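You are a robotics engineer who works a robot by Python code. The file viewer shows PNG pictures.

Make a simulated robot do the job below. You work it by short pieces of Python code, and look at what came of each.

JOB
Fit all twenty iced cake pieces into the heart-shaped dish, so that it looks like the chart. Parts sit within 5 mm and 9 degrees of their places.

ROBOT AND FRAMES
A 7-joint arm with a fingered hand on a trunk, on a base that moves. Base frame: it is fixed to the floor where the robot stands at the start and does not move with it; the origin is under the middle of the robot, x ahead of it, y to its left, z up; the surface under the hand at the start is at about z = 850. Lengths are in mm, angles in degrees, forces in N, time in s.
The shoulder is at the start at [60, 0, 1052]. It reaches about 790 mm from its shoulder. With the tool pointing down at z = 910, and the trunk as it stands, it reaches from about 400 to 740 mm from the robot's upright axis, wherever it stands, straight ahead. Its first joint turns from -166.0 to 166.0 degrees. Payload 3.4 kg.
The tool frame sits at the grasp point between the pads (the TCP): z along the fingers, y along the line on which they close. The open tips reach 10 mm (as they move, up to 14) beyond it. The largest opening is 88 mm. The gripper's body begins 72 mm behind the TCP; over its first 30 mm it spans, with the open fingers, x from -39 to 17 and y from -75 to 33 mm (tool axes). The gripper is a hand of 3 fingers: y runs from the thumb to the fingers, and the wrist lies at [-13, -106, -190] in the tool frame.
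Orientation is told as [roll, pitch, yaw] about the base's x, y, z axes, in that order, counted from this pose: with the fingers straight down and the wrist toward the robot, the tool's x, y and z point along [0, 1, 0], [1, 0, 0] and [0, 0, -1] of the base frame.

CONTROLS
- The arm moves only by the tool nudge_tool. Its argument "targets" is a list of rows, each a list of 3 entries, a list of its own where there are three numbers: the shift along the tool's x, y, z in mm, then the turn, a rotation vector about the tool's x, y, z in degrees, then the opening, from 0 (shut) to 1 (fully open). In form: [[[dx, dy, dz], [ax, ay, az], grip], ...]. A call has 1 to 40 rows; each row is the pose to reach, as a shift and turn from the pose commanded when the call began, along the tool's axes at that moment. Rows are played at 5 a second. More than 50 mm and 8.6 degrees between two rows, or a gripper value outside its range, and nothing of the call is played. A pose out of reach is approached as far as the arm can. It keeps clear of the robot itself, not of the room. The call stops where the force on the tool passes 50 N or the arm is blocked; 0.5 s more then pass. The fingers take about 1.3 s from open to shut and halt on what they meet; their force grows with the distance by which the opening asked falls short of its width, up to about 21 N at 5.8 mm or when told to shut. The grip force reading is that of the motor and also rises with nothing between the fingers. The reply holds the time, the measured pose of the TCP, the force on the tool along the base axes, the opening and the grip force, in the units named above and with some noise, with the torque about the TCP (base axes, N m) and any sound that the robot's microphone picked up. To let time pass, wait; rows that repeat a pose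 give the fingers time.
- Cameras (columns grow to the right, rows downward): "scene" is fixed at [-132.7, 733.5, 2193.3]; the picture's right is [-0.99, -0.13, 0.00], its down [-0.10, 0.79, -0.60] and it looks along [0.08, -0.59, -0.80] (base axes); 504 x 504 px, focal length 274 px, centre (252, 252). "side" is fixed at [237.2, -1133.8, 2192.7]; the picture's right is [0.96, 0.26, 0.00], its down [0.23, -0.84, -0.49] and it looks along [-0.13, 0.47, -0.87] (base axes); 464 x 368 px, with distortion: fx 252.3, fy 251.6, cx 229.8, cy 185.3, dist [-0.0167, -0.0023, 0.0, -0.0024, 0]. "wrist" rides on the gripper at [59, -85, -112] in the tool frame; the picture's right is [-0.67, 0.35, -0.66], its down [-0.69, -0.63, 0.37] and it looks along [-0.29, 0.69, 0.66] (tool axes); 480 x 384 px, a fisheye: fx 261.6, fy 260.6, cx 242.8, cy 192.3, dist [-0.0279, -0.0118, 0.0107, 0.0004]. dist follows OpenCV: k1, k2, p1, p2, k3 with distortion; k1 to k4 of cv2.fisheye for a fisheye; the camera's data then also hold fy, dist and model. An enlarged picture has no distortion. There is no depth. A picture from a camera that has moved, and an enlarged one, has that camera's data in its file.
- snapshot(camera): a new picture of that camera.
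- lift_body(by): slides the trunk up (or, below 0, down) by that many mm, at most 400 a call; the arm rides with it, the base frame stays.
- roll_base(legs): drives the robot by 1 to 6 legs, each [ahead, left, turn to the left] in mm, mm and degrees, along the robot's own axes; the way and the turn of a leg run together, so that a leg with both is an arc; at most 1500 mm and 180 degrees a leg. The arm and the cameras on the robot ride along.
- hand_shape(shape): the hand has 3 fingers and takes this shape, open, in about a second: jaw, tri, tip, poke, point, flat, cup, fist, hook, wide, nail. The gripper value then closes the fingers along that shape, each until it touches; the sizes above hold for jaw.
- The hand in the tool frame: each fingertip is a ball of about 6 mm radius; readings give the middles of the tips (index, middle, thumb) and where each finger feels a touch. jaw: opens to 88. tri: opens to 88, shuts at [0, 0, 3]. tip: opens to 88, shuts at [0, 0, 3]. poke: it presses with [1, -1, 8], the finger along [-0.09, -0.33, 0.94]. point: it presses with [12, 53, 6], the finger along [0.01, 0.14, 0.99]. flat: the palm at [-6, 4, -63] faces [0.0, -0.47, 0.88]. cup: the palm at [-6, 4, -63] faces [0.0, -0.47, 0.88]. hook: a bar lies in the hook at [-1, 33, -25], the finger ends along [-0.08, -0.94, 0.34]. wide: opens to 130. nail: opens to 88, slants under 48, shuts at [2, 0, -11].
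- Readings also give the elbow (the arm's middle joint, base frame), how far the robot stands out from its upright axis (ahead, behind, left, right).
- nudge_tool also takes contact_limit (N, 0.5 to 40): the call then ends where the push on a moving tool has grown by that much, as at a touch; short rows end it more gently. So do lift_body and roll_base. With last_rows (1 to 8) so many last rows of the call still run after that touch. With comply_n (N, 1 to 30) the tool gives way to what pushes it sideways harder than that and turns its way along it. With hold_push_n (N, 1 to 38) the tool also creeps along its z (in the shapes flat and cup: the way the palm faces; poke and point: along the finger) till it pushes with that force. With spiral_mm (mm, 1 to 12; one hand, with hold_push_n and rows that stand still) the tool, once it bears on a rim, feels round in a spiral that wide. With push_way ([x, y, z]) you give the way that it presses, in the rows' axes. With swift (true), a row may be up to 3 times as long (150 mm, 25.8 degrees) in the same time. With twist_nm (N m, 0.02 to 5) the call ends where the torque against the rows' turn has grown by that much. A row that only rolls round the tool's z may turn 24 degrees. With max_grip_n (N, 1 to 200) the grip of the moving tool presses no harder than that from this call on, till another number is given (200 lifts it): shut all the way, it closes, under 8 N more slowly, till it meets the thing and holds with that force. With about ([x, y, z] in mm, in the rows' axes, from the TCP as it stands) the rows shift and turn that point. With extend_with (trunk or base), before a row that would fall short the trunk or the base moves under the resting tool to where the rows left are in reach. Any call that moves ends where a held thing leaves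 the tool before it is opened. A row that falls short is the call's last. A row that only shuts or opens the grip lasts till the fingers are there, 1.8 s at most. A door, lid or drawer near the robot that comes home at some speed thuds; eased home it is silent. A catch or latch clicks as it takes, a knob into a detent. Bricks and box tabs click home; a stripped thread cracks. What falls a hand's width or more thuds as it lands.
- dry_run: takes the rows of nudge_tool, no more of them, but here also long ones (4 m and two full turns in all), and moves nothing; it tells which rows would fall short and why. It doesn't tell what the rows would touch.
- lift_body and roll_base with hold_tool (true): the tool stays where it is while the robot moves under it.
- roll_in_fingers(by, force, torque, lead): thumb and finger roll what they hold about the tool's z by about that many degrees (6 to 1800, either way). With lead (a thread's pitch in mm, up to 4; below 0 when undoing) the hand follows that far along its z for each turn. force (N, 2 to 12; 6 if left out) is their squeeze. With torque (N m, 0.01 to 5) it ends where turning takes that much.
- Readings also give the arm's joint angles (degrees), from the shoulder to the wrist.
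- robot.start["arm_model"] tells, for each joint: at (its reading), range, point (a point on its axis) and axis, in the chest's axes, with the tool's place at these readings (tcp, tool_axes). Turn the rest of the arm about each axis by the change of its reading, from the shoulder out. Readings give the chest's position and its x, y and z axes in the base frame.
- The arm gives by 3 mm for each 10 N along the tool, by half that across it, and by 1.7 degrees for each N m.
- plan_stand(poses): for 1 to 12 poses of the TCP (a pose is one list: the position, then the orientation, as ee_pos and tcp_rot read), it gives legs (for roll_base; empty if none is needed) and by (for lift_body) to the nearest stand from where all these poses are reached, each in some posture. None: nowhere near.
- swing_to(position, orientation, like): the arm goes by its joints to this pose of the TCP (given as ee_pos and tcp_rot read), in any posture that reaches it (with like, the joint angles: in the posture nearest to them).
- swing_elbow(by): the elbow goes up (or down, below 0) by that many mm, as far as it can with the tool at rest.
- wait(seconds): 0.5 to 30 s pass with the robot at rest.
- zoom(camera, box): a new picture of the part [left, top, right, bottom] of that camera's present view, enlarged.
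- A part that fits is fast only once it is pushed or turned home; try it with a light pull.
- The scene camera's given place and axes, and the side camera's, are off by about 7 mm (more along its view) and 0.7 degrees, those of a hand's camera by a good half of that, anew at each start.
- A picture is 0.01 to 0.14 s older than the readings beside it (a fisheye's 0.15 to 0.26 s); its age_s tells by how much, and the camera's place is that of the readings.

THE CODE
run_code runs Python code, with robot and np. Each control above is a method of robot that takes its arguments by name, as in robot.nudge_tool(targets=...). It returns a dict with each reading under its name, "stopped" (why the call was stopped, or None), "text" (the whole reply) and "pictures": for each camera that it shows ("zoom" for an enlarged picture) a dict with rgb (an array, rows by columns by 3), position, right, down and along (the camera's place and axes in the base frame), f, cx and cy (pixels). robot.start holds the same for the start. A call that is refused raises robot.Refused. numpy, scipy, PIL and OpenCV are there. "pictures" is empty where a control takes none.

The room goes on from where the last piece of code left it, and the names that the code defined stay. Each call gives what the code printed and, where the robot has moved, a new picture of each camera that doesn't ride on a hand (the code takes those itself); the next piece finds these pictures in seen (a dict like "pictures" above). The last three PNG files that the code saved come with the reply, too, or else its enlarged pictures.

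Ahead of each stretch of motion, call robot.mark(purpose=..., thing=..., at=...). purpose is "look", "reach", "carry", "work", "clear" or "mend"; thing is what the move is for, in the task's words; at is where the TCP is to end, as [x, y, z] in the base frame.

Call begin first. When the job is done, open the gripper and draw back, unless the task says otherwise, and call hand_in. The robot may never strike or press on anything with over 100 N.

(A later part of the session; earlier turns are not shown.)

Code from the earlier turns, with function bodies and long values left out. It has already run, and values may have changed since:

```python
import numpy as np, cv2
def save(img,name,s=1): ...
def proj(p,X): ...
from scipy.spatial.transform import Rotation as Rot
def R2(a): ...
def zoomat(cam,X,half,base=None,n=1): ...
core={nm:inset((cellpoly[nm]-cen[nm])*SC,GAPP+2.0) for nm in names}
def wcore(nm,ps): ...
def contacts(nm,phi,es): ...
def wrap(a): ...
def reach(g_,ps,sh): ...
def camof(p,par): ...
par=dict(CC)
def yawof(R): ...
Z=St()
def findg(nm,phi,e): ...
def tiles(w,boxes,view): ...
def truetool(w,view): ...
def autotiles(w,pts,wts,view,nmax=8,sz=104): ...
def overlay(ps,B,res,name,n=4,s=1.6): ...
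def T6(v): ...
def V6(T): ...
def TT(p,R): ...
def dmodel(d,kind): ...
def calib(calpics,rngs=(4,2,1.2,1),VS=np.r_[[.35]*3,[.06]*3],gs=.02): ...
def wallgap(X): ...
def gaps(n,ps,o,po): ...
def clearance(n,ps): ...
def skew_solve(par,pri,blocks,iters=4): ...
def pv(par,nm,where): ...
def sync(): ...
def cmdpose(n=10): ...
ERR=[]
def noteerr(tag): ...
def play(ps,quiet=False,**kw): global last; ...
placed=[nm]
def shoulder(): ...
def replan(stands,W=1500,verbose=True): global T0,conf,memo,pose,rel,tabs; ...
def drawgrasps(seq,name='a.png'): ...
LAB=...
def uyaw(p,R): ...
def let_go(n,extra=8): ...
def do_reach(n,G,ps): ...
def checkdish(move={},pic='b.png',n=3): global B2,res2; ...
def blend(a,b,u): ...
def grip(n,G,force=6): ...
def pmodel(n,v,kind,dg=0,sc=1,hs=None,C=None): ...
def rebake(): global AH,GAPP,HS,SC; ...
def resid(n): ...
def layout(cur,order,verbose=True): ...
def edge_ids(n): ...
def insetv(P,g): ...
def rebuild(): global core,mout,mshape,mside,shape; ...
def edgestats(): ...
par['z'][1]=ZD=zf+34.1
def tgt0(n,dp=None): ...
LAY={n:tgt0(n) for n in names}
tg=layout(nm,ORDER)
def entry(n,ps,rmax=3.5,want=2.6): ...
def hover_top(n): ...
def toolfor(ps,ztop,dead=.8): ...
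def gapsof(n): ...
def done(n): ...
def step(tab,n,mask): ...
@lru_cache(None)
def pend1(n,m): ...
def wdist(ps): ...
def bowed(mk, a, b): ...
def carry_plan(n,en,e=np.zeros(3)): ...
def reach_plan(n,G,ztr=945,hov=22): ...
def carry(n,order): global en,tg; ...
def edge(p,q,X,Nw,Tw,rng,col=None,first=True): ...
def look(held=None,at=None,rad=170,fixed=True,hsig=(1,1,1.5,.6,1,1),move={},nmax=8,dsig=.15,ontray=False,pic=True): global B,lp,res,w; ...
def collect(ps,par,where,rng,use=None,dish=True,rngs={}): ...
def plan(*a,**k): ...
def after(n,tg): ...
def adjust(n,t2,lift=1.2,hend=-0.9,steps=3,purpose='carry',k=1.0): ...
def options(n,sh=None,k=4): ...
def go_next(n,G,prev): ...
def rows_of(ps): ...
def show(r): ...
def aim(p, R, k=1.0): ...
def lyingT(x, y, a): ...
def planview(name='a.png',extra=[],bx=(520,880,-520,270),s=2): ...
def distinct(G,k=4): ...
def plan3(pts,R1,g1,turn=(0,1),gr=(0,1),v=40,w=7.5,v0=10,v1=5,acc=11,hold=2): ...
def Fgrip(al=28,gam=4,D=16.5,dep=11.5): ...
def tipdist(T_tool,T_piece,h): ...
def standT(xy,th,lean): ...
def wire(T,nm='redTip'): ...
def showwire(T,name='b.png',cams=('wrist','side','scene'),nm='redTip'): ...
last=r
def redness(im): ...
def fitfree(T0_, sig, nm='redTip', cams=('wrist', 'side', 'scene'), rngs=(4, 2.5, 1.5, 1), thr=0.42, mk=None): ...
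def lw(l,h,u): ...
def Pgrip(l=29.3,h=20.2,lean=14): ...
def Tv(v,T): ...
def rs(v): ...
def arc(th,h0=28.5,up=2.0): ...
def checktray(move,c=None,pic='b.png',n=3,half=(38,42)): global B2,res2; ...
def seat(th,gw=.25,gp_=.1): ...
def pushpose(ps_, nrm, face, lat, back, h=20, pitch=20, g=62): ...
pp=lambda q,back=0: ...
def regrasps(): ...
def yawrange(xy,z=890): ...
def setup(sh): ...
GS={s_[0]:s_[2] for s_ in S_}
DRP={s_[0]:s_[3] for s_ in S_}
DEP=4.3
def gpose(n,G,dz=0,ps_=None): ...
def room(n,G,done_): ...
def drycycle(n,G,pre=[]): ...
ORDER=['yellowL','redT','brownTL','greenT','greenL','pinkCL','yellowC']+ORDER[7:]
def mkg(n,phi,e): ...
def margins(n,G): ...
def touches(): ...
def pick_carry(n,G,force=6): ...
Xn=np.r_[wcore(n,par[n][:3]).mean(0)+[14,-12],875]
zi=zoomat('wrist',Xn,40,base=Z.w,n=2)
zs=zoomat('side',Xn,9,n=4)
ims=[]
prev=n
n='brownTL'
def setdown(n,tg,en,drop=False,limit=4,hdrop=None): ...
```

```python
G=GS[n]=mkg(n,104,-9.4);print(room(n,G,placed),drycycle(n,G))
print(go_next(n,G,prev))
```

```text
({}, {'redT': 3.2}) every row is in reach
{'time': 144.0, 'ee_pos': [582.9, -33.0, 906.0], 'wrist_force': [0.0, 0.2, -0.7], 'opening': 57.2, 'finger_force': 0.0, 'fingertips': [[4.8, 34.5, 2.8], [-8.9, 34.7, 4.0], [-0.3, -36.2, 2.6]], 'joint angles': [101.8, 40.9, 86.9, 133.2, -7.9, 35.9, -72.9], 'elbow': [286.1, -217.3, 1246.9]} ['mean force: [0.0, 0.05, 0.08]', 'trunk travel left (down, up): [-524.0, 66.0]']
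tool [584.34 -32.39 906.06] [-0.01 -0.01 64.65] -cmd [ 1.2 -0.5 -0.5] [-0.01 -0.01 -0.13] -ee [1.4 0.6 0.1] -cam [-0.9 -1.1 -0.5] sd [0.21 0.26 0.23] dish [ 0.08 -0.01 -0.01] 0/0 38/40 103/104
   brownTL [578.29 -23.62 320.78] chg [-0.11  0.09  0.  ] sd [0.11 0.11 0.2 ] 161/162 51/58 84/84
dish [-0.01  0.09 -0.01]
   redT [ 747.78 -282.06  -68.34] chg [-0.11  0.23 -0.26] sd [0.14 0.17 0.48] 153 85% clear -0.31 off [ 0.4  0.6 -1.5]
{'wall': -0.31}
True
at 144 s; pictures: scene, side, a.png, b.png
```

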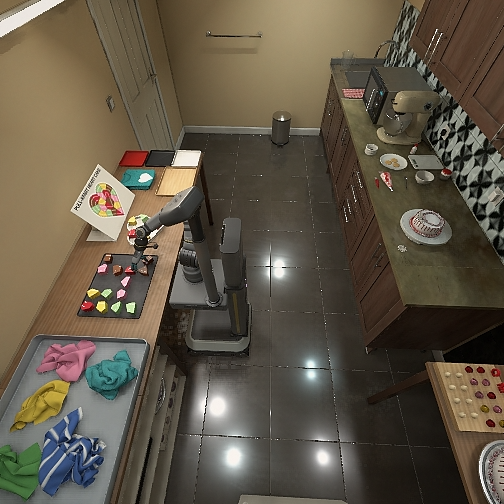

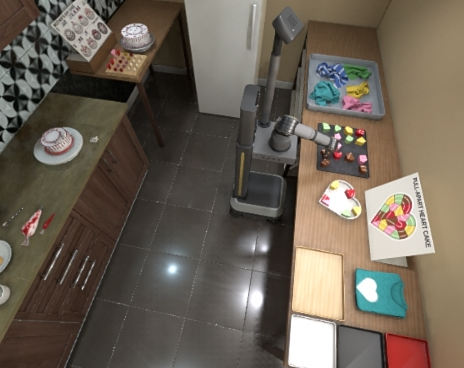

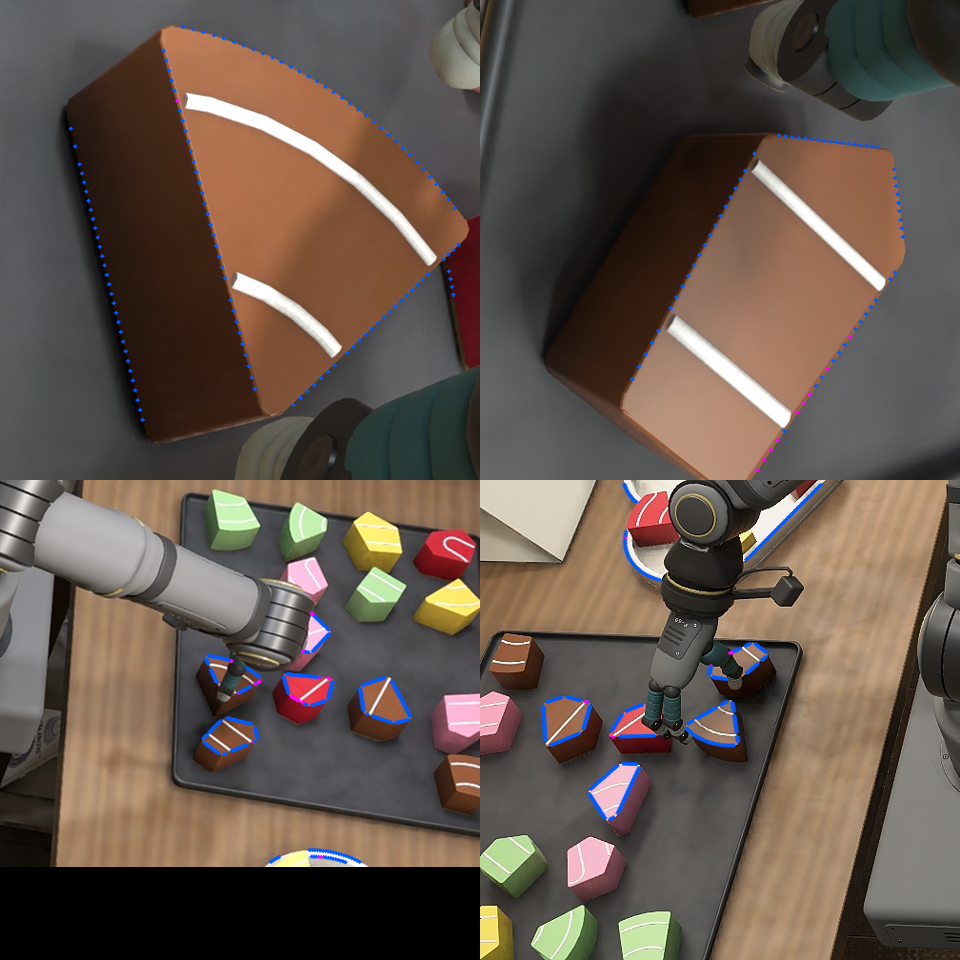

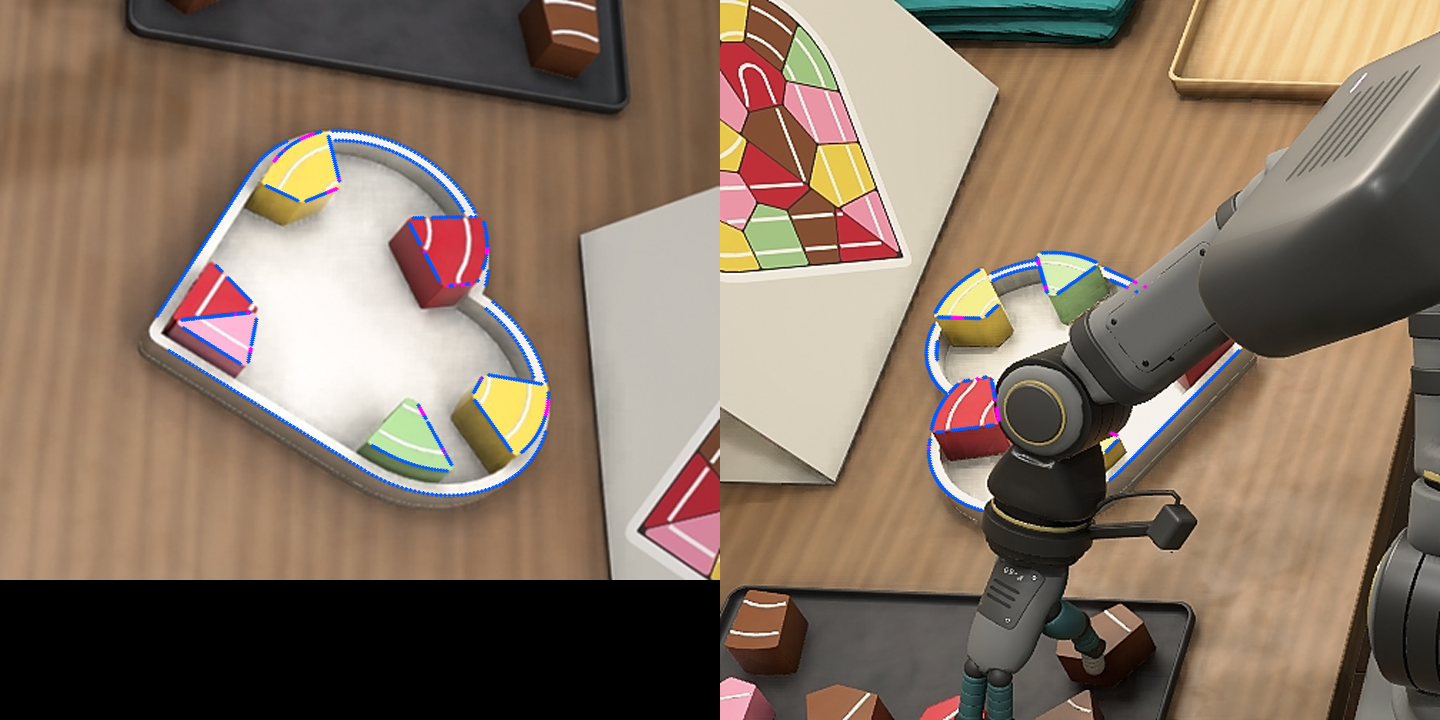

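```python
def grip(n,G,force=6,check=None):
    gp,gR=aim(*gpose(n,G));H=Z.p[2]-gp[2];ps=[]
    for u,f in ((.7,.25),(1,.55),(1,.8),(1,.95),(1,1))+(((1,1),) if check else ()):
        p_,R_=blend((Z.p,Z.R),(gp,gR),u);p_[2]=Z.p[2]-H*f;ps.append((p_,R_,Z.g))
    robot.mark(purpose='reach',thing=LAB[n],at=gp.round().tolist())
    r=play(ps,quiet=True,contact_limit=4)
    if r['stopped']: show(r);return False
    if check:
        look(move={n:(.4,.4,1)});g0,R0=gpose(n,G);dv=R0.T@(g0-Z.tp);print('  before closing, off (tool axes)',dv.round(2))
        if abs(dv[0])>check: play([(Z.p+R0@[dv[0],dv[1],0],Z.R,Z.g)],quiet=True)
    r=play([(Z.p,Z.R,0.0)],max_grip_n=force)
    look(n,ontray=True);print('  err',noteerr('grasp')[0].round(2),'in hand',Z.inhand[:3,3].round(1),'planned',np.round([-G[2],-G[3],-(2.9 if DRP[n] else DEP)],1),'turn',wrap(yawof(Z.tR)-par[n][2]-G[1]).round(1))
    return True
def pick_carry(n,G,force=6,check=None):
    if not grip(n,G,force,check): return False
    ih=Z.inhand[:3,3];ok=touches()==3 and abs(ih[0]+G[2])<1.8 and abs(ih[1]+G[3])<2.5 and abs(last['opening']+4.2-G[4])<2.5 and -7<ih[2]<-1.5 and abs(wrap(yawof(Z.tR)-par[n][2]-G[1]))<4
    if not ok: print('CHECK GRIP');return False
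    return carry(n,ORDER)
print(grip(n,G,5,check=1.0))
```

```text
tool [586.34 -30.61 884.57] [-0.01 -0.12 64.68] -cmd [ 2.91  0.9  -0.13] [-0.02 -0.13 -0.18] -ee [1.4 0.5 1.2] -cam [ 1.3 -1.4 -0.5] sd [0.18 0.24 0.22] dish [ 0.01 -0.04 -0.01] 0/0 38/40 96/97
   brownTL [578.35 -23.63 320.85] chg [ 0.06 -0.01  0.06] sd [0.11 0.11 0.24] 115/116 36/43 83/84
  before closing, off (tool axes) [ 0.8  -1.7   0.01]
{'time': 146.8, 'ee_pos': [584.8, -31.3, 883.5], 'wrist_force': [-0.8, 0.1, 0.5], 'opening': 45.1, 'finger_force': 5.0, 'fingertips': [[4.9, 29.5, 3.5], [-9.0, 28.1, 4.4], [0.3, -29.0, 2.7]], 'joint angles': [97.2, 42.3, 80.9, 133.6, -9.8, 32.2, -73.6], 'elbow': [298.9, -220.3, 1241.5]} ['mean force: [0.15, -0.12, 0.08]', 'touch: [[4.8, 24.6, 4.2], [-8.6, 24.2, 4.2], [-0.9, -24.6, 2.9]]', 'trunk travel left (down, up): [-524.0, 66.0]']
tool [586.02 -30.82 883.32] [-0.02 -0.06 64.69] -cmd [ 2.59  0.68 -1.39] [-0.02 -0.07 -0.17] -ee [ 1.2  0.5 -0.2] -cam [ 1.1 -1.4 -1.9] sd [0.2  0.25 0.21] dish [ 0.   -0.03 -0.01] 0/0 38/40 96/97
   brownTL [578.58 -22.37 322.02 888.85   0.02   0.03] chg [ 0.23  1.26  1.17 -0.01  0.02  0.03] sd [0.15 0.12 0.27 0.15 0.33 0.24] 158/158 39/46 69/70
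  err [ 2.59  0.68 -1.39] in hand [10.3  4.5 -5.5] planned [ 9.4  5.5 -4.3] turn -1.3
True
at 147 s; pictures: scene, side, a.png
```

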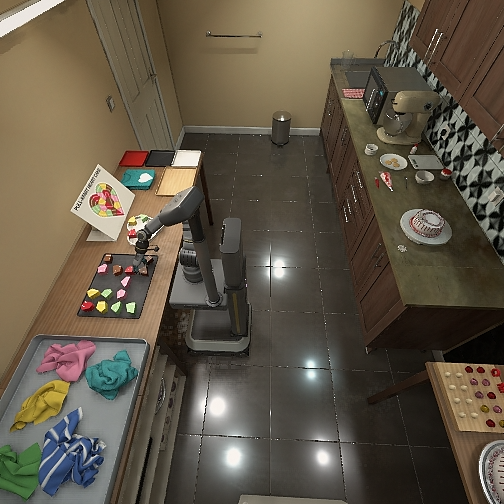

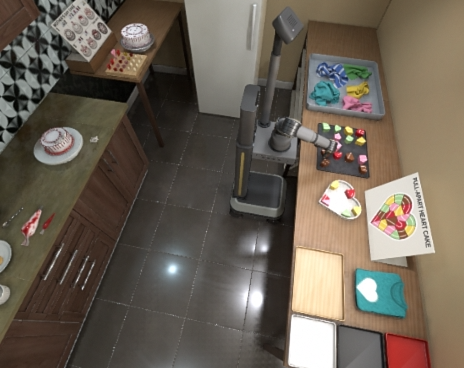

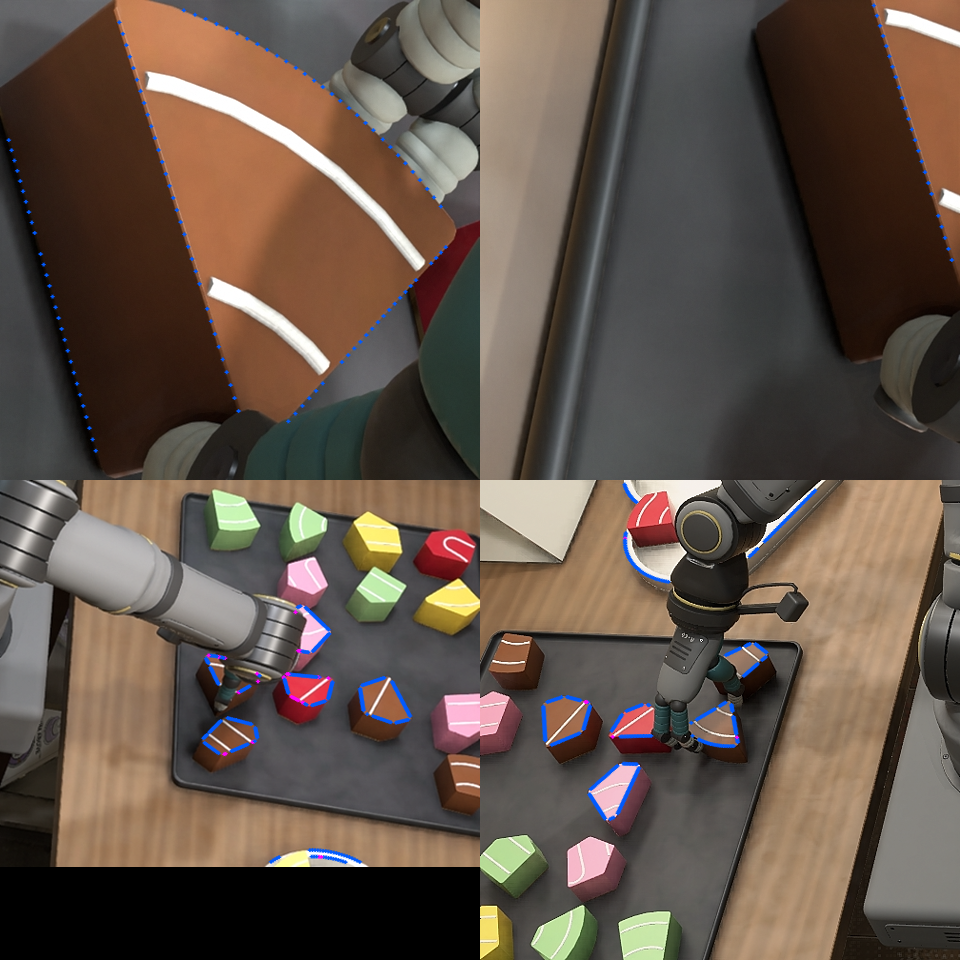

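```python
ap=(Z.inhand@np.r_[core[n][2],0,1])[:3];print(ap.round(2))
if abs(ap[0])<1.5:
    print(carry(n,ORDER));print((Z.inhand@np.r_[core[n][2],0,1])[:3].round(2))
```

```text
[-14.25  20.55  -5.5 ]
at 147 s; pictures: none, as the robot has not moved
```

```python
apx=lambda:(Z.inhand@np.r_[core[n][:2].mean(0),0,1])[:3].round(2)
print(apx())
if abs(apx()[0])<1.7:
    print(carry(n,ORDER));print(apx())
```

```text
[ -0.1  -23.45  -5.55]
target brownTL [ 732.84 -241.54  -66.75] off nominal [-0.18  0.6   0.06] {'redT': 0.52, 'wall': 0.1} max off 0.9
  least gap at insertion: {'brownTL': 0.1, 'greenT': 0.2, 'greenL': 0.6, 'pinkCL': 0.5, 'yellowC': 0.5, 'greenLL': 0.4, 'brownLL': 0.2, 'brownR': 0.5, 'redC': 1.0, 'pinkR': 0.1, 'brownC': 0.6, 'pinkT': 0.7, 'redU': 1.0, 'yellowLR': 0.8}
  entry [-3.5  0.   0. ] clearance 0.99
{'time': 149.8, 'ee_pos': [731.6, -253.0, 924.7], 'wrist_force': [0.0, -0.1, -0.1], 'opening': 44.3, 'finger_force': 4.7, 'fingertips': [[5.2, 27.9, 2.9], [-8.4, 27.7, 3.5], [-0.2, -29.0, 2.5]], 'joint angles': [79.7, 54.1, 59.9, 81.4, -12.7, 50.0, -64.2], 'elbow': [360.9, -247.0, 1190.0]} ['mean force: [-0.19, 0.11, -0.91]', 'touch: [[4.8, 24.5, 2.8], [-9.1, 23.9, 3.0], [-0.9, -25.0, 2.3]]', 'trunk travel left (down, up): [-524.0, 66.0]']
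tool [ 732.75 -253.86  925.06] [ 0.18 -0.06 35.96] -cmd [ 1.76 -1.74  0.63] [ 0.18 -0.06  0.05] -ee [ 1.1 -0.9  0.4] -cam [-0.3 -1.6  0.7] sd [0.24 0.21 0.15] dish [ 0.    0.03 -0.  ] 175/175 231/232 200/206
  held brownTL [ 730.88 -242.93  -65.97  930.48   -1.65   -0.24] slip [ 0.58 -0.04  0.74 -0.15 -1.84 -0.37] sd [0.15 0.1  0.3  0.17 0.47 0.23] 172/175 13/19 64/82
   redT [ 747.96 -282.    -67.86] chg [0.18 0.06 0.48] sd [0.12 0.12 0.37] 54/54 67/80 10/13
  off entry [ 1.54 -1.39] 0.78 height 39.6
True
[ -0.82 -22.87  -6.09]
at 150 s; pictures: scene, side, a.png
```

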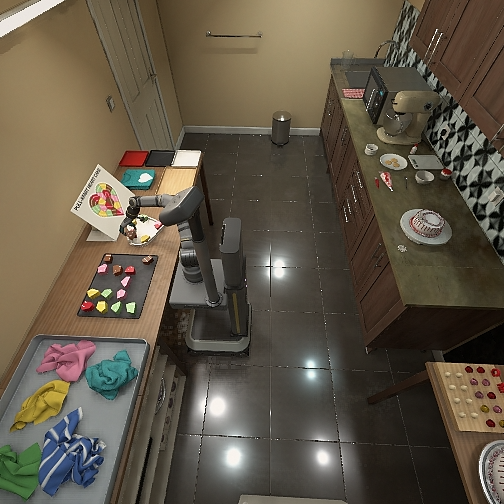

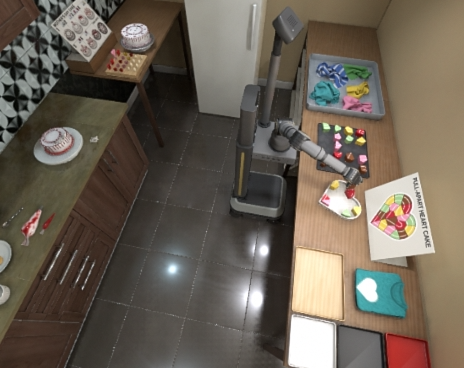

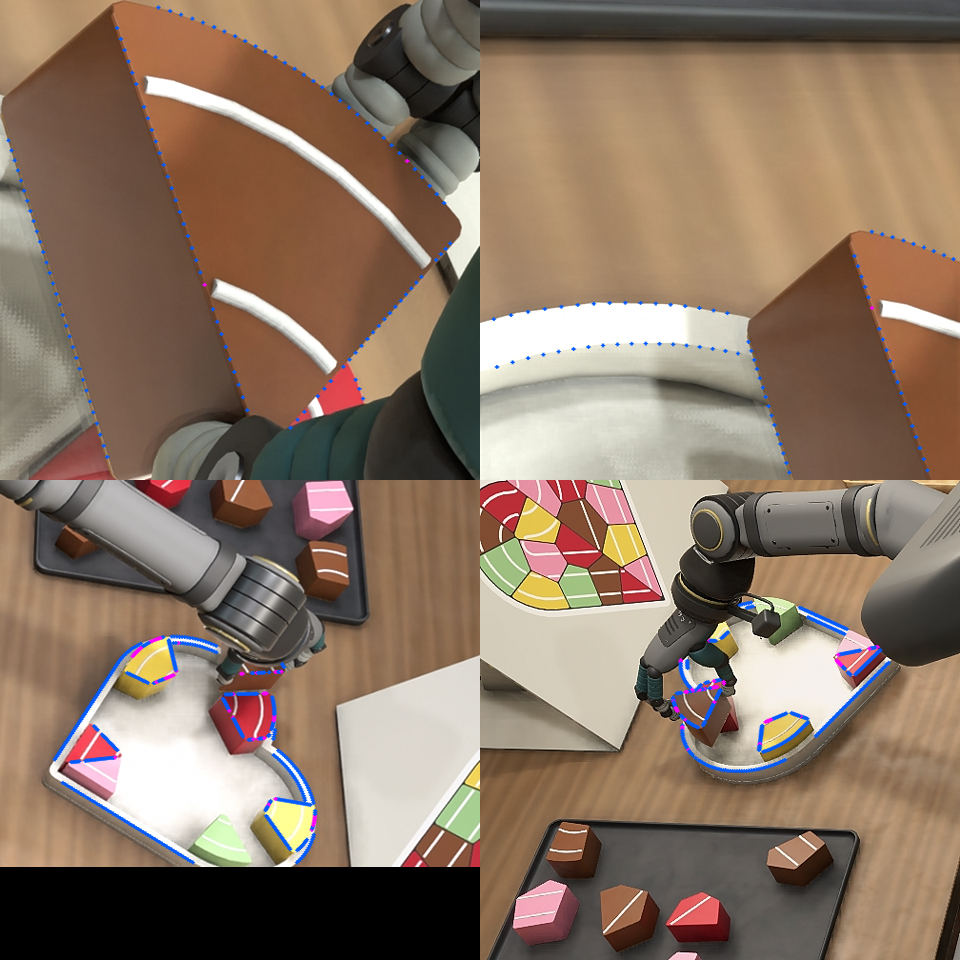

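```python
from scipy.optimize import minimize
def entry(n,ps,rmax=4.5,want=2.3,amax=4):
    def f(v):
        r_=np.hypot(v[0],v[1]);return -(min(clearance(n,ps+v),want)-.06*r_-.05*abs(v[2])-max(0,r_-rmax)-max(0,abs(v[2])-amax))
    st=sorted((np.r_[R2(a)@[r_,0],t] for r_ in (0,1.5,3.5) for a in (range(0,360,45) if r_ else [0]) for t in (-2.5,0,2.5)),key=f)[:3]
    return ps+min((minimize(f,s,method='Nelder-Mead',options=dict(initial_simplex=s+np.r_[np.zeros((1,3)),np.eye(3)*.8],xatol=.03,fatol=.005)) for s in st),key=lambda o:o.fun).x
en=entry(n,tg);print((en-tg).round(2),[round(clearance(n,en+(tg-en)*u),2) for u in (0,.3,.6,1)])
r=setdown(n,tg,en);print(apx())
```

```text
[-4.49 -0.35  0.34] [np.float64(1.71), np.float64(1.26), np.float64(0.79), np.float64(0.12)]
{'time': 153.0, 'ee_pos': [733.4, -251.3, 884.4], 'wrist_force': [-0.7, -0.6, 3.1], 'opening': 44.6, 'finger_force': 5.1, 'fingertips': [[5.2, 27.9, 2.9], [-8.4, 27.7, 3.5], [0.7, -30.5, 2.0]], 'joint angles': [78.4, 57.9, 57.2, 82.6, -13.7, 45.3, -65.1], 'elbow': [366.3, -250.0, 1173.2]} ['mean force: [-0.25, -0.18, 2.13]', 'touch: [[4.2, 24.2, 3.0], [-8.5, 24.5, 3.1], [0.5, -24.8, 2.3]]', 'trunk travel left (down, up): [-524.0, 66.0]']
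tool [ 734.6  -252.17  884.97] [ 0.7  -0.18 35.1 ] -cmd [ 1.8  -0.8   0.92] [-0.13  0.25 -0.05] -ee [ 1.2 -0.9  0.6] -cam [-0.1 -0.8 -0.7] sd [0.18 0.18 0.13] dish [-0.01  0.03  0.02] 160/160 202/203 155/155
  held brownTL [ 732.85 -241.38  -67.87  891.25   -0.09    1.22] slip [-0.07 -0.12 -1.04  0.77  1.07  1.24] sd [0.16 0.1  0.27 0.2  0.44 0.21] 226/231 4/18 71/82
   redT [ 747.99 -282.19  -67.91] chg [ 0.02 -0.19 -0.06] sd [0.13 0.12 0.36] 72/72 68/79 48/55
  off target [0.01 0.15] -1.12 height 0.38 gaps {'redT': 1.41, 'wall': -0.42}
[ -0.37 -23.19  -6.76]
at 153 s; pictures: scene, side, a.png
```

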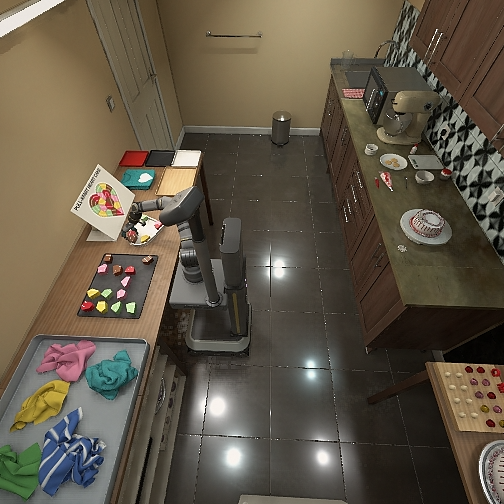

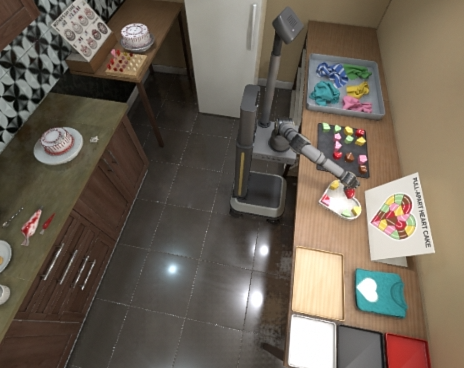

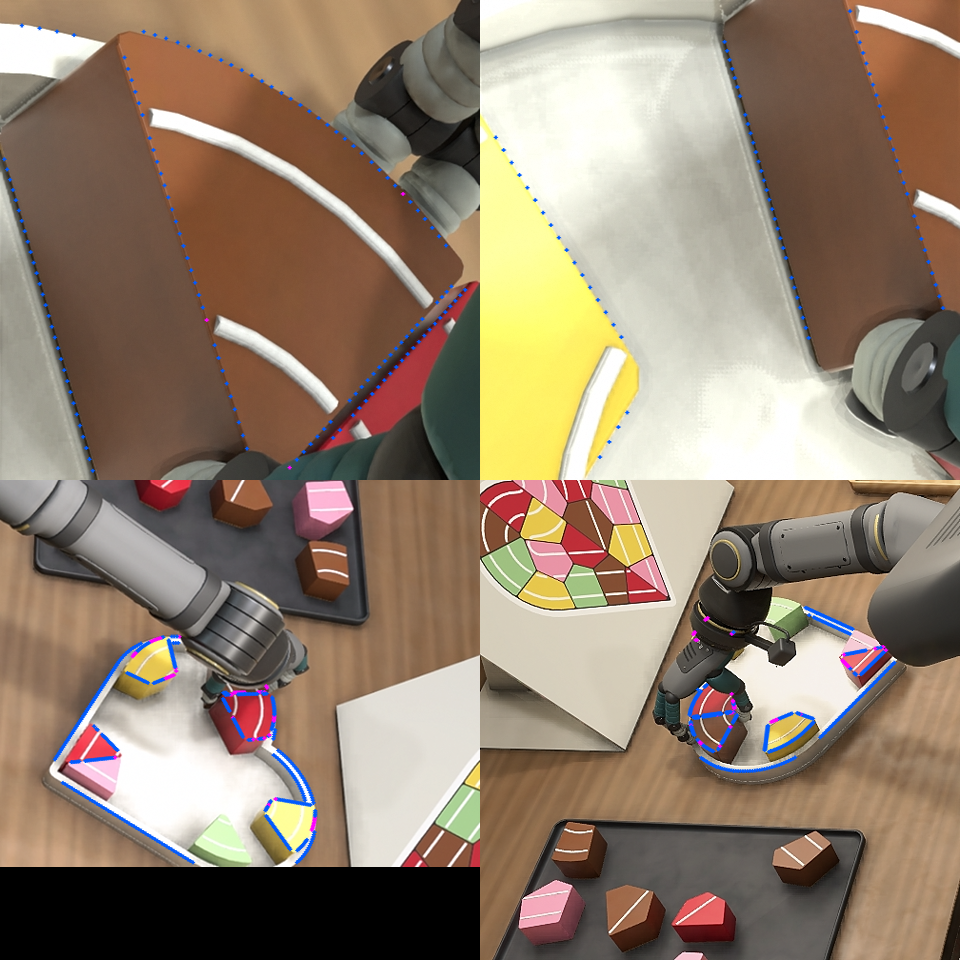

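```python
done(n);prev=n;n='greenT'
for phi in (92,94,96):
    for e in (-2,-1,0): G=mkg(n,phi,e);print(G.round(1),margins(n,G),np.r_[reach(G,par[n],shoulder())+reach(G,LAY[n],shoulder())].round())
G=GS[n]=mkg(n,94,-1);print(room(n,G,placed),drycycle(n,G))
print(go_next(n,G,prev))
```

```text
[ 0.  92.  -2.  -2.8 40.6 -0.4  7.8 -3.4 -5.4] [[-12.0, 12.0], [-12.0, 12.0], [-11.5, 3.5]] [544. 146. 558.  66.]
[ 0.  92.  -1.  -2.9 40.7 -0.6  7.8 -3.4 -5.4] [[-12.0, 12.0], [-12.0, 12.0], [-12.0, 2.5]] [544. 146. 558.  66.]
[ 0.  92.   0.  -2.9 40.7 -0.8  7.8 -3.3 -5.4] [[-12.0, 12.0], [-12.0, 12.0], [-12.0, 1.5]] [543. 146. 557.  66.]
[ 0.  94.  -2.  -2.9 40.4 -0.   5.8 -5.4 -3.4] [[-12.0, 12.0], [-12.0, 12.0], [-10.5, 4.5]] [546. 148. 562.  68.]
[ 0.  94.  -1.  -2.9 40.5 -0.2  5.8 -5.4 -3.4] [[-12.0, 12.0], [-12.0, 12.0], [-11.5, 3.5]] [545. 148. 561.  68.]
[ 0.  94.   0.  -2.9 40.5 -0.4  6.6 -3.1 -3.4] [[-12.0, 12.0], [-12.0, 12.0], [-12.0, 2.5]] [545. 148. 560.  68.]
[ 0.  96.  -2.  -2.9 40.3  0.3  3.8 -7.4 -1.4] [[-12.0, 12.0], [-12.0, 12.0], [-9.5, 5.5]] [547. 150. 566.  70.]
[ 0.  96.  -1.  -2.9 40.4  0.1  4.  -5.5 -1.4] [[-12.0, 12.0], [-12.0, 12.0], [-10.5, 4.5]] [547. 150. 565.  70.]
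[ 0.  96.   0.  -2.9 40.4 -0.1  6.7 -4.6 -1.4] [[-12.0, 12.0], [-12.0, 12.0], [-11.5, 3.5]] [546. 150. 564.  70.]
({}, {}) every row is in reach
{'time': 159.8, 'ee_pos': [640.3, 212.1, 905.2], 'wrist_force': [0.4, 0.4, -0.6], 'opening': 51.2, 'finger_force': 0.1, 'fingertips': [[4.6, 31.0, 3.2], [-9.8, 31.8, 3.6], [0.0, -31.2, 3.2]], 'joint angles': [4.4, 73.4, 70.3, 55.5, -34.5, 105.3, -122.2], 'elbow': [525.8, -7.7, 1113.3]} ['mean force: [0.0, 0.18, -0.26]', 'trunk travel left (down, up): [-524.0, 66.0]']
tool [641.49 212.02 905.38] [  0.36   0.01 176.45] -cmd [ 2.52  1.64 -1.19] [0.36 0.01 0.03] -ee [ 1.2 -0.1  0.2] -cam [ 0.7  0.1 -0.1] sd [0.13 0.19 0.09] dish [0. 0. 0.] 0/0 0/0 0/0
   greenT [638.65 209.43  82.63] chg [-0.07 -0.07  0.21] sd [0.09 0.11 0.26] 118/120 13/15 37/46
dish [-0.02 -0.02 -0.01]
   redT [ 747.82 -282.31  -67.95] chg [-0.17 -0.12 -0.04] sd [0.13 0.15 0.42] 157 91% clear -0.14 off [ 0.4  0.4 -1.1]
   brownTL [ 733.15 -241.23  -67.59] chg [0.31 0.16 0.28] sd [0.16 0.16 0.47] 147 79% clear -0.58 off [ 0.2  0.8 -0.8]
{'redT': 1.42, 'wall': -0.58}
True
at 160 s; pictures: scene, side, a.png, b.png
```

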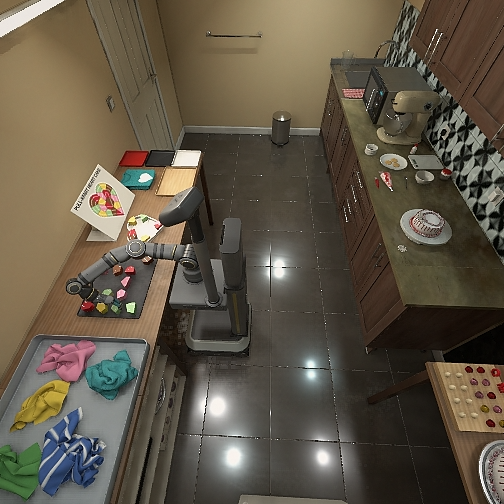

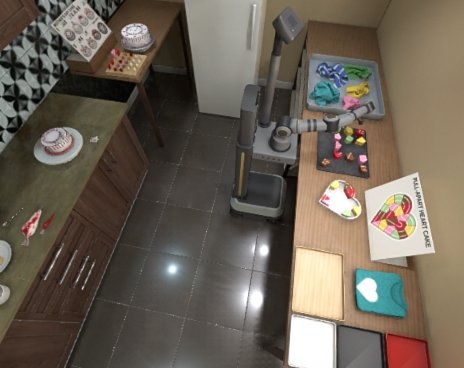

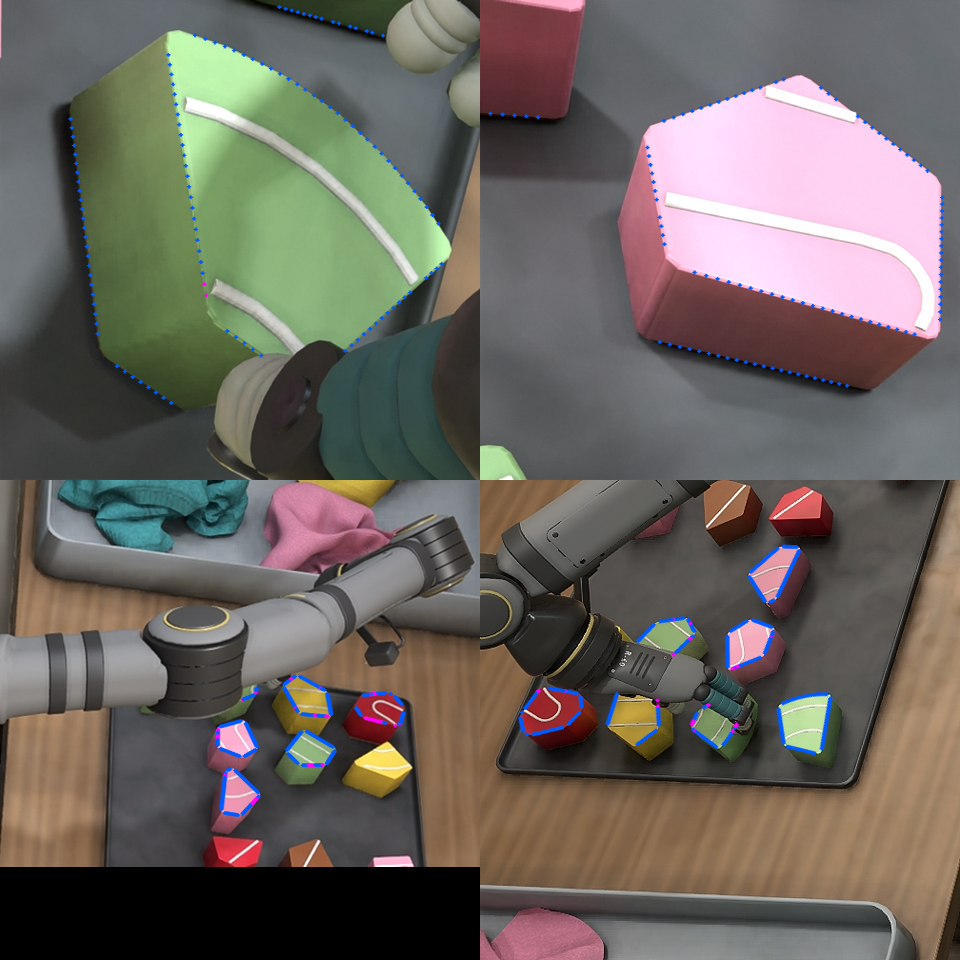

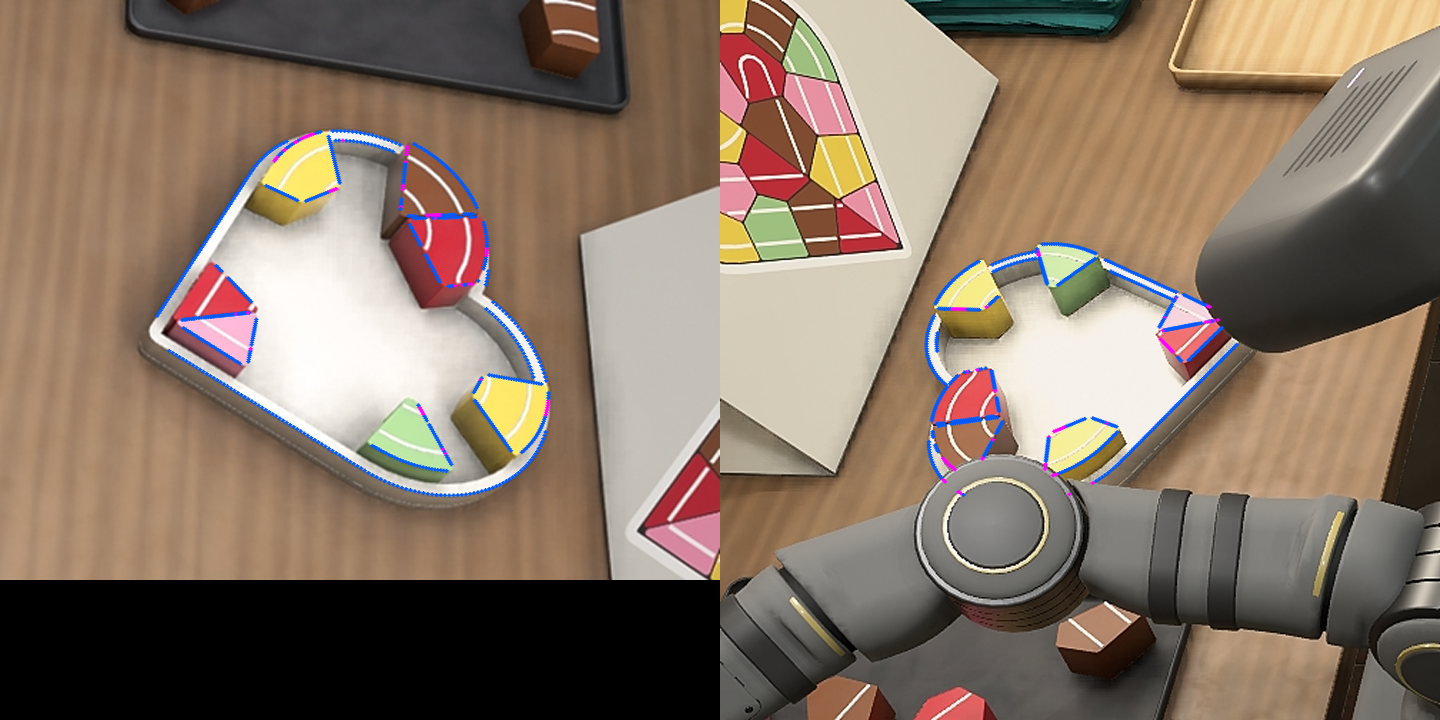

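```python
def aim(p,R,k=1.0):
    e,er=ERR[-1][3],ERR[-1][4];tag=ERR[-1][0];e0=np.array([2.1,.3,-.9]) if tag=='pickhover' else np.array([1.1,-1.0,.8]);e=e0+(e-e0)*(.6 if tag in ('hover','pickhover') else 1)
    return p-k*e,Rot.from_rotvec(-np.radians(er)*k*.6).as_matrix()@R
print([(t[0],t[3].round(1).tolist()) for t in ERR if t[0] in('hover','down')])
print(pick_carry(n,G))
```

```text
[('hover', [1.1, -0.8, 0.7]), ('down', [2.2, -0.5, 1.5]), ('hover', [3.1, -0.5, 0.9]), ('down', [1.7, -1.2, 0.7]), ('down', [1.5, -0.4, 1.4]), ('hover', [0.9, -1.3, 1.2]), ('down', [-1.0, -0.6, 1.1]), ('down', [0.5, -1.4, -0.1]), ('hover', [1.4, -1.8, 0.2]), ('hover', [1.1, -1.3, -0.1]), ('down', [0.6, -1.2, -1.1]), ('hover', [0.2, -0.4, 0.2]), ('down', [0.6, -0.7, 0.3]), ('hover', [1.1, -1.9, 1.1]), ('down', [0.7, -1.5, 1.3]), ('down', [0.6, -1.8, 1.2]), ('hover', [1.8, -1.7, 0.6]), ('down', [1.8, -0.8, 0.9])]
{'time': 162.6, 'ee_pos': [639.0, 208.7, 885.2], 'wrist_force': [0.2, 0.9, 0.2], 'opening': 36.4, 'finger_force': 5.9, 'fingertips': [[5.3, 22.6, 3.0], [-9.5, 24.6, 3.2], [0.3, -25.9, 3.2]], 'joint angles': [5.3, 74.9, 69.3, 57.1, -35.2, 102.7, -123.3], 'elbow': [530.3, -9.8, 1108.5]} ['mean force: [0.03, -0.01, 0.09]', 'touch: [[5.4, 18.5, 3.5], [-8.1, 18.6, 2.4], [-0.3, -20.8, 2.9]]', 'trunk travel left (down, up): [-524.0, 66.0]']
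tool [640.54 209.68 884.78] [ -0.12  -0.04 176.46] -cmd [ 2.21  0.48 -0.85] [ 0.1  -0.03 -0.16] -ee [ 1.5  1.  -0.4] -cam [ 0.7 -0.2 -0.6] sd [0.14 0.17 0.1 ] dish [0. 0. 0.] 0/0 0/0 0/0
   greenT [638.62 209.24  82.23 888.86  -0.25   0.02] chg [-0.03 -0.19 -0.41  0.   -0.25  0.02] sd [0.16 0.14 0.42 0.15 0.36 0.37] 94/96 0/0 38/44
  err [ 2.21  0.48 -0.85] in hand [ 0.6  1.9 -4.1] planned [ 1.   2.9 -4.3] turn 0.2
target greenT [ 782.51 -343.4   -67.64] off nominal [ 0.75 -0.12 -0.84] {'yellowTR': 0.83, 'wall': 0.21} max off 1.1
  least gap at insertion: {'greenT': 0.2, 'greenL': 0.6, 'pinkCL': 0.5, 'yellowC': 0.5, 'greenLL': 0.4, 'brownLL': 0.3, 'brownR': 0.5, 'redC': 1.0, 'pinkR': 0.1, 'brownC': 0.6, 'pinkT': 0.8, 'redU': 1.0, 'yellowLR': 0.8}
  entry [-4.41  0.83  0.79] clearance 2.3
{'time': 168.8, 'ee_pos': [776.4, -344.4, 926.2], 'wrist_force': [-0.3, 0.5, -0.1], 'opening': 34.8, 'finger_force': 6.5, 'fingertips': [[4.5, 22.1, 2.2], [-8.7, 23.7, 3.2], [0.3, -25.9, 3.2]], 'joint angles': [64.9, 67.4, 51.7, 44.4, -14.0, 63.2, -64.1], 'elbow': [421.1, -240.5, 1131.8]} ['mean force: [0.1, 0.06, -0.42]', 'touch: [[3.3, 19.2, 3.5], [-8.9, 19.0, 3.2], [0.2, -21.4, 3.2]]', 'trunk travel left (down, up): [-524.0, 66.0]']
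tool [ 778.5  -344.38  924.82] [-0.16  0.07 27.61] -cmd [ 2.62 -0.81 -1.08] [-0.16  0.07  0.23] -ee [ 2.1  0.  -1.4] -cam [ 1.  -0.1 -2.1] sd [0.21 0.23 0.12] dish [0.02 0.01 0.  ] 134/134 183/185 232/232
  held greenT [ 779.42 -343.63  -67.74  929.46    0.05   -0.02] slip [-0.5  -0.63 -1.13  0.57 -0.09 -0.2 ] sd [0.19 0.16 0.44 0.21 0.53 0.34] 84/87 18/40 64/84
   yellowTR [ 787.48 -385.86  -66.93] chg [ 0.26 -0.02 -0.08] sd [0.11 0.12 0.35] 79/82 66/80 3/7
  off entry [ 1.33 -1.06] -0.9 height 38.6
True
at 169 s; pictures: scene, side, a.png
```

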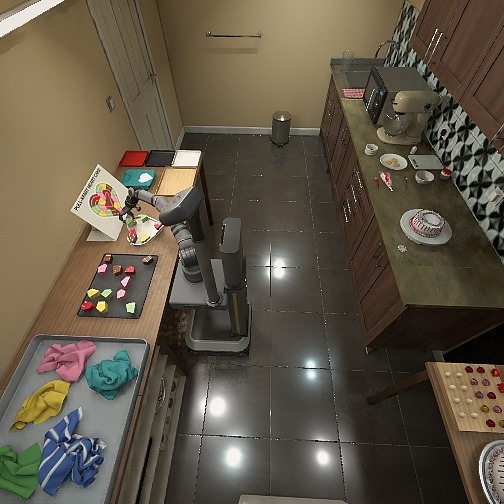

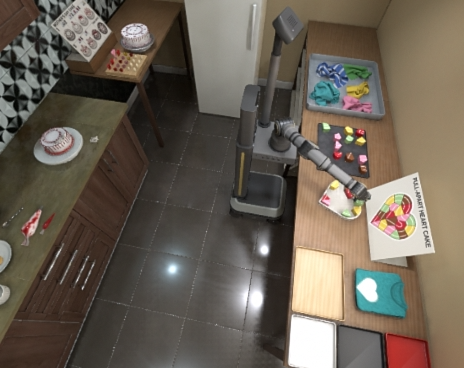

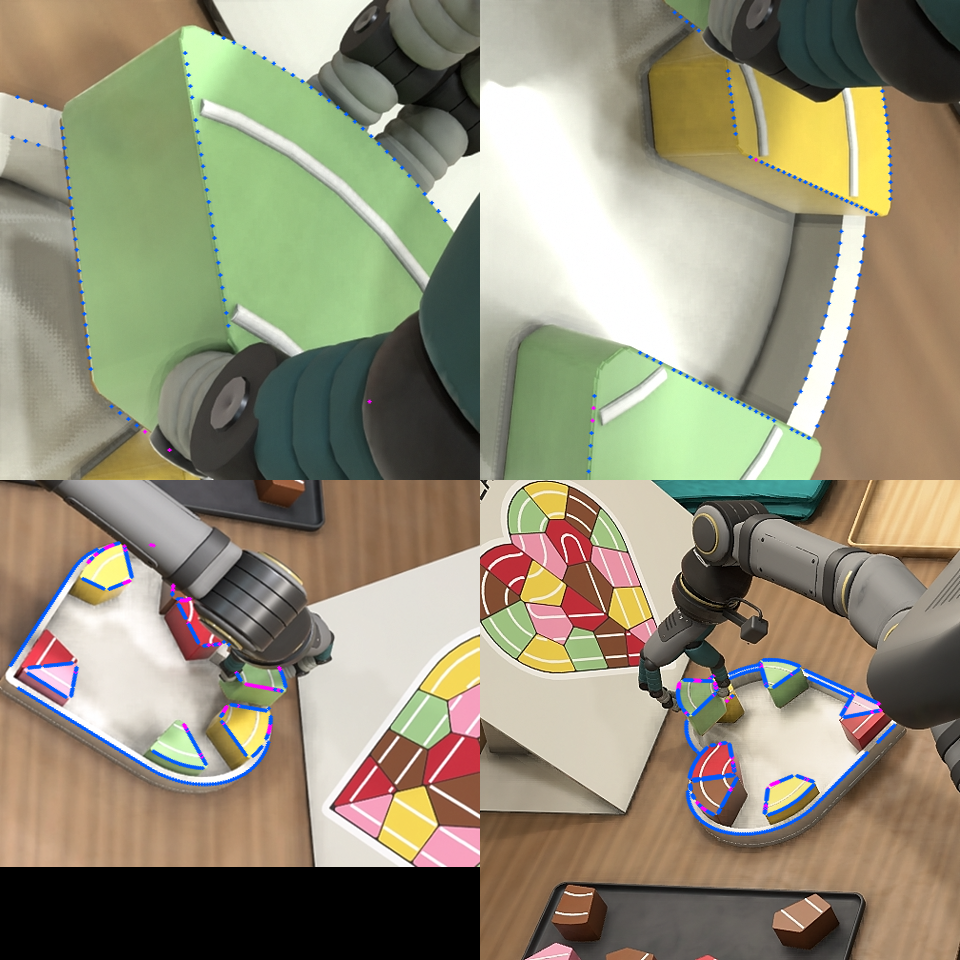

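```python
ERR[-1][3][:]+=[.4,0,-.6]
r=setdown(n,tg,en)
```

```text
{'time': 172.0, 'ee_pos': [779.0, -343.4, 887.0], 'wrist_force': [0.0, 0.8, 1.0], 'opening': 35.0, 'finger_force': 6.0, 'fingertips': [[4.5, 22.1, 2.2], [-9.6, 24.7, 4.6], [-0.7, -25.8, 1.5]], 'joint angles': [65.6, 72.1, 53.8, 45.4, -17.7, 59.6, -65.0], 'elbow': [423.4, -247.8, 1111.2]} ['mean force: [-0.69, 0.73, 1.31]', 'touch: [[4.5, 18.5, 3.1], [-8.5, 19.1, 2.7], [-0.7, -21.5, 1.8]]', 'trunk travel left (down, up): [-524.0, 66.0]']
tool [ 780.53 -344.42  886.38] [-0.01 -0.02 27.69] -cmd [ 1.19 -1.15  0.17] [ 0.05 -0.05  0.11] -ee [ 1.5 -1.  -0.6] -cam [ 1.  -2.5  0.1] sd [0.22 0.22 0.12] dish [ 0.02 -0.01 -0.  ] 40/40 178/179 207/208
  held greenT [ 782.2  -343.42  -65.66  891.01   -0.16    0.59] slip [ 0.75  0.26  2.01 -0.01 -0.38  0.62] sd [0.19 0.14 0.36 0.2  0.46 0.31] 118/120 34/40 62/82
   yellowTR [ 787.42 -386.    -66.99] chg [-0.06 -0.13 -0.06] sd [0.14 0.14 0.41] 41/43 71/80 28/37
  off target [-0.31 -0.02] 1.98 height 0.14 gaps {'yellowTR': 0.97, 'wall': -0.12}
at 172 s; pictures: scene, side, a.png
```

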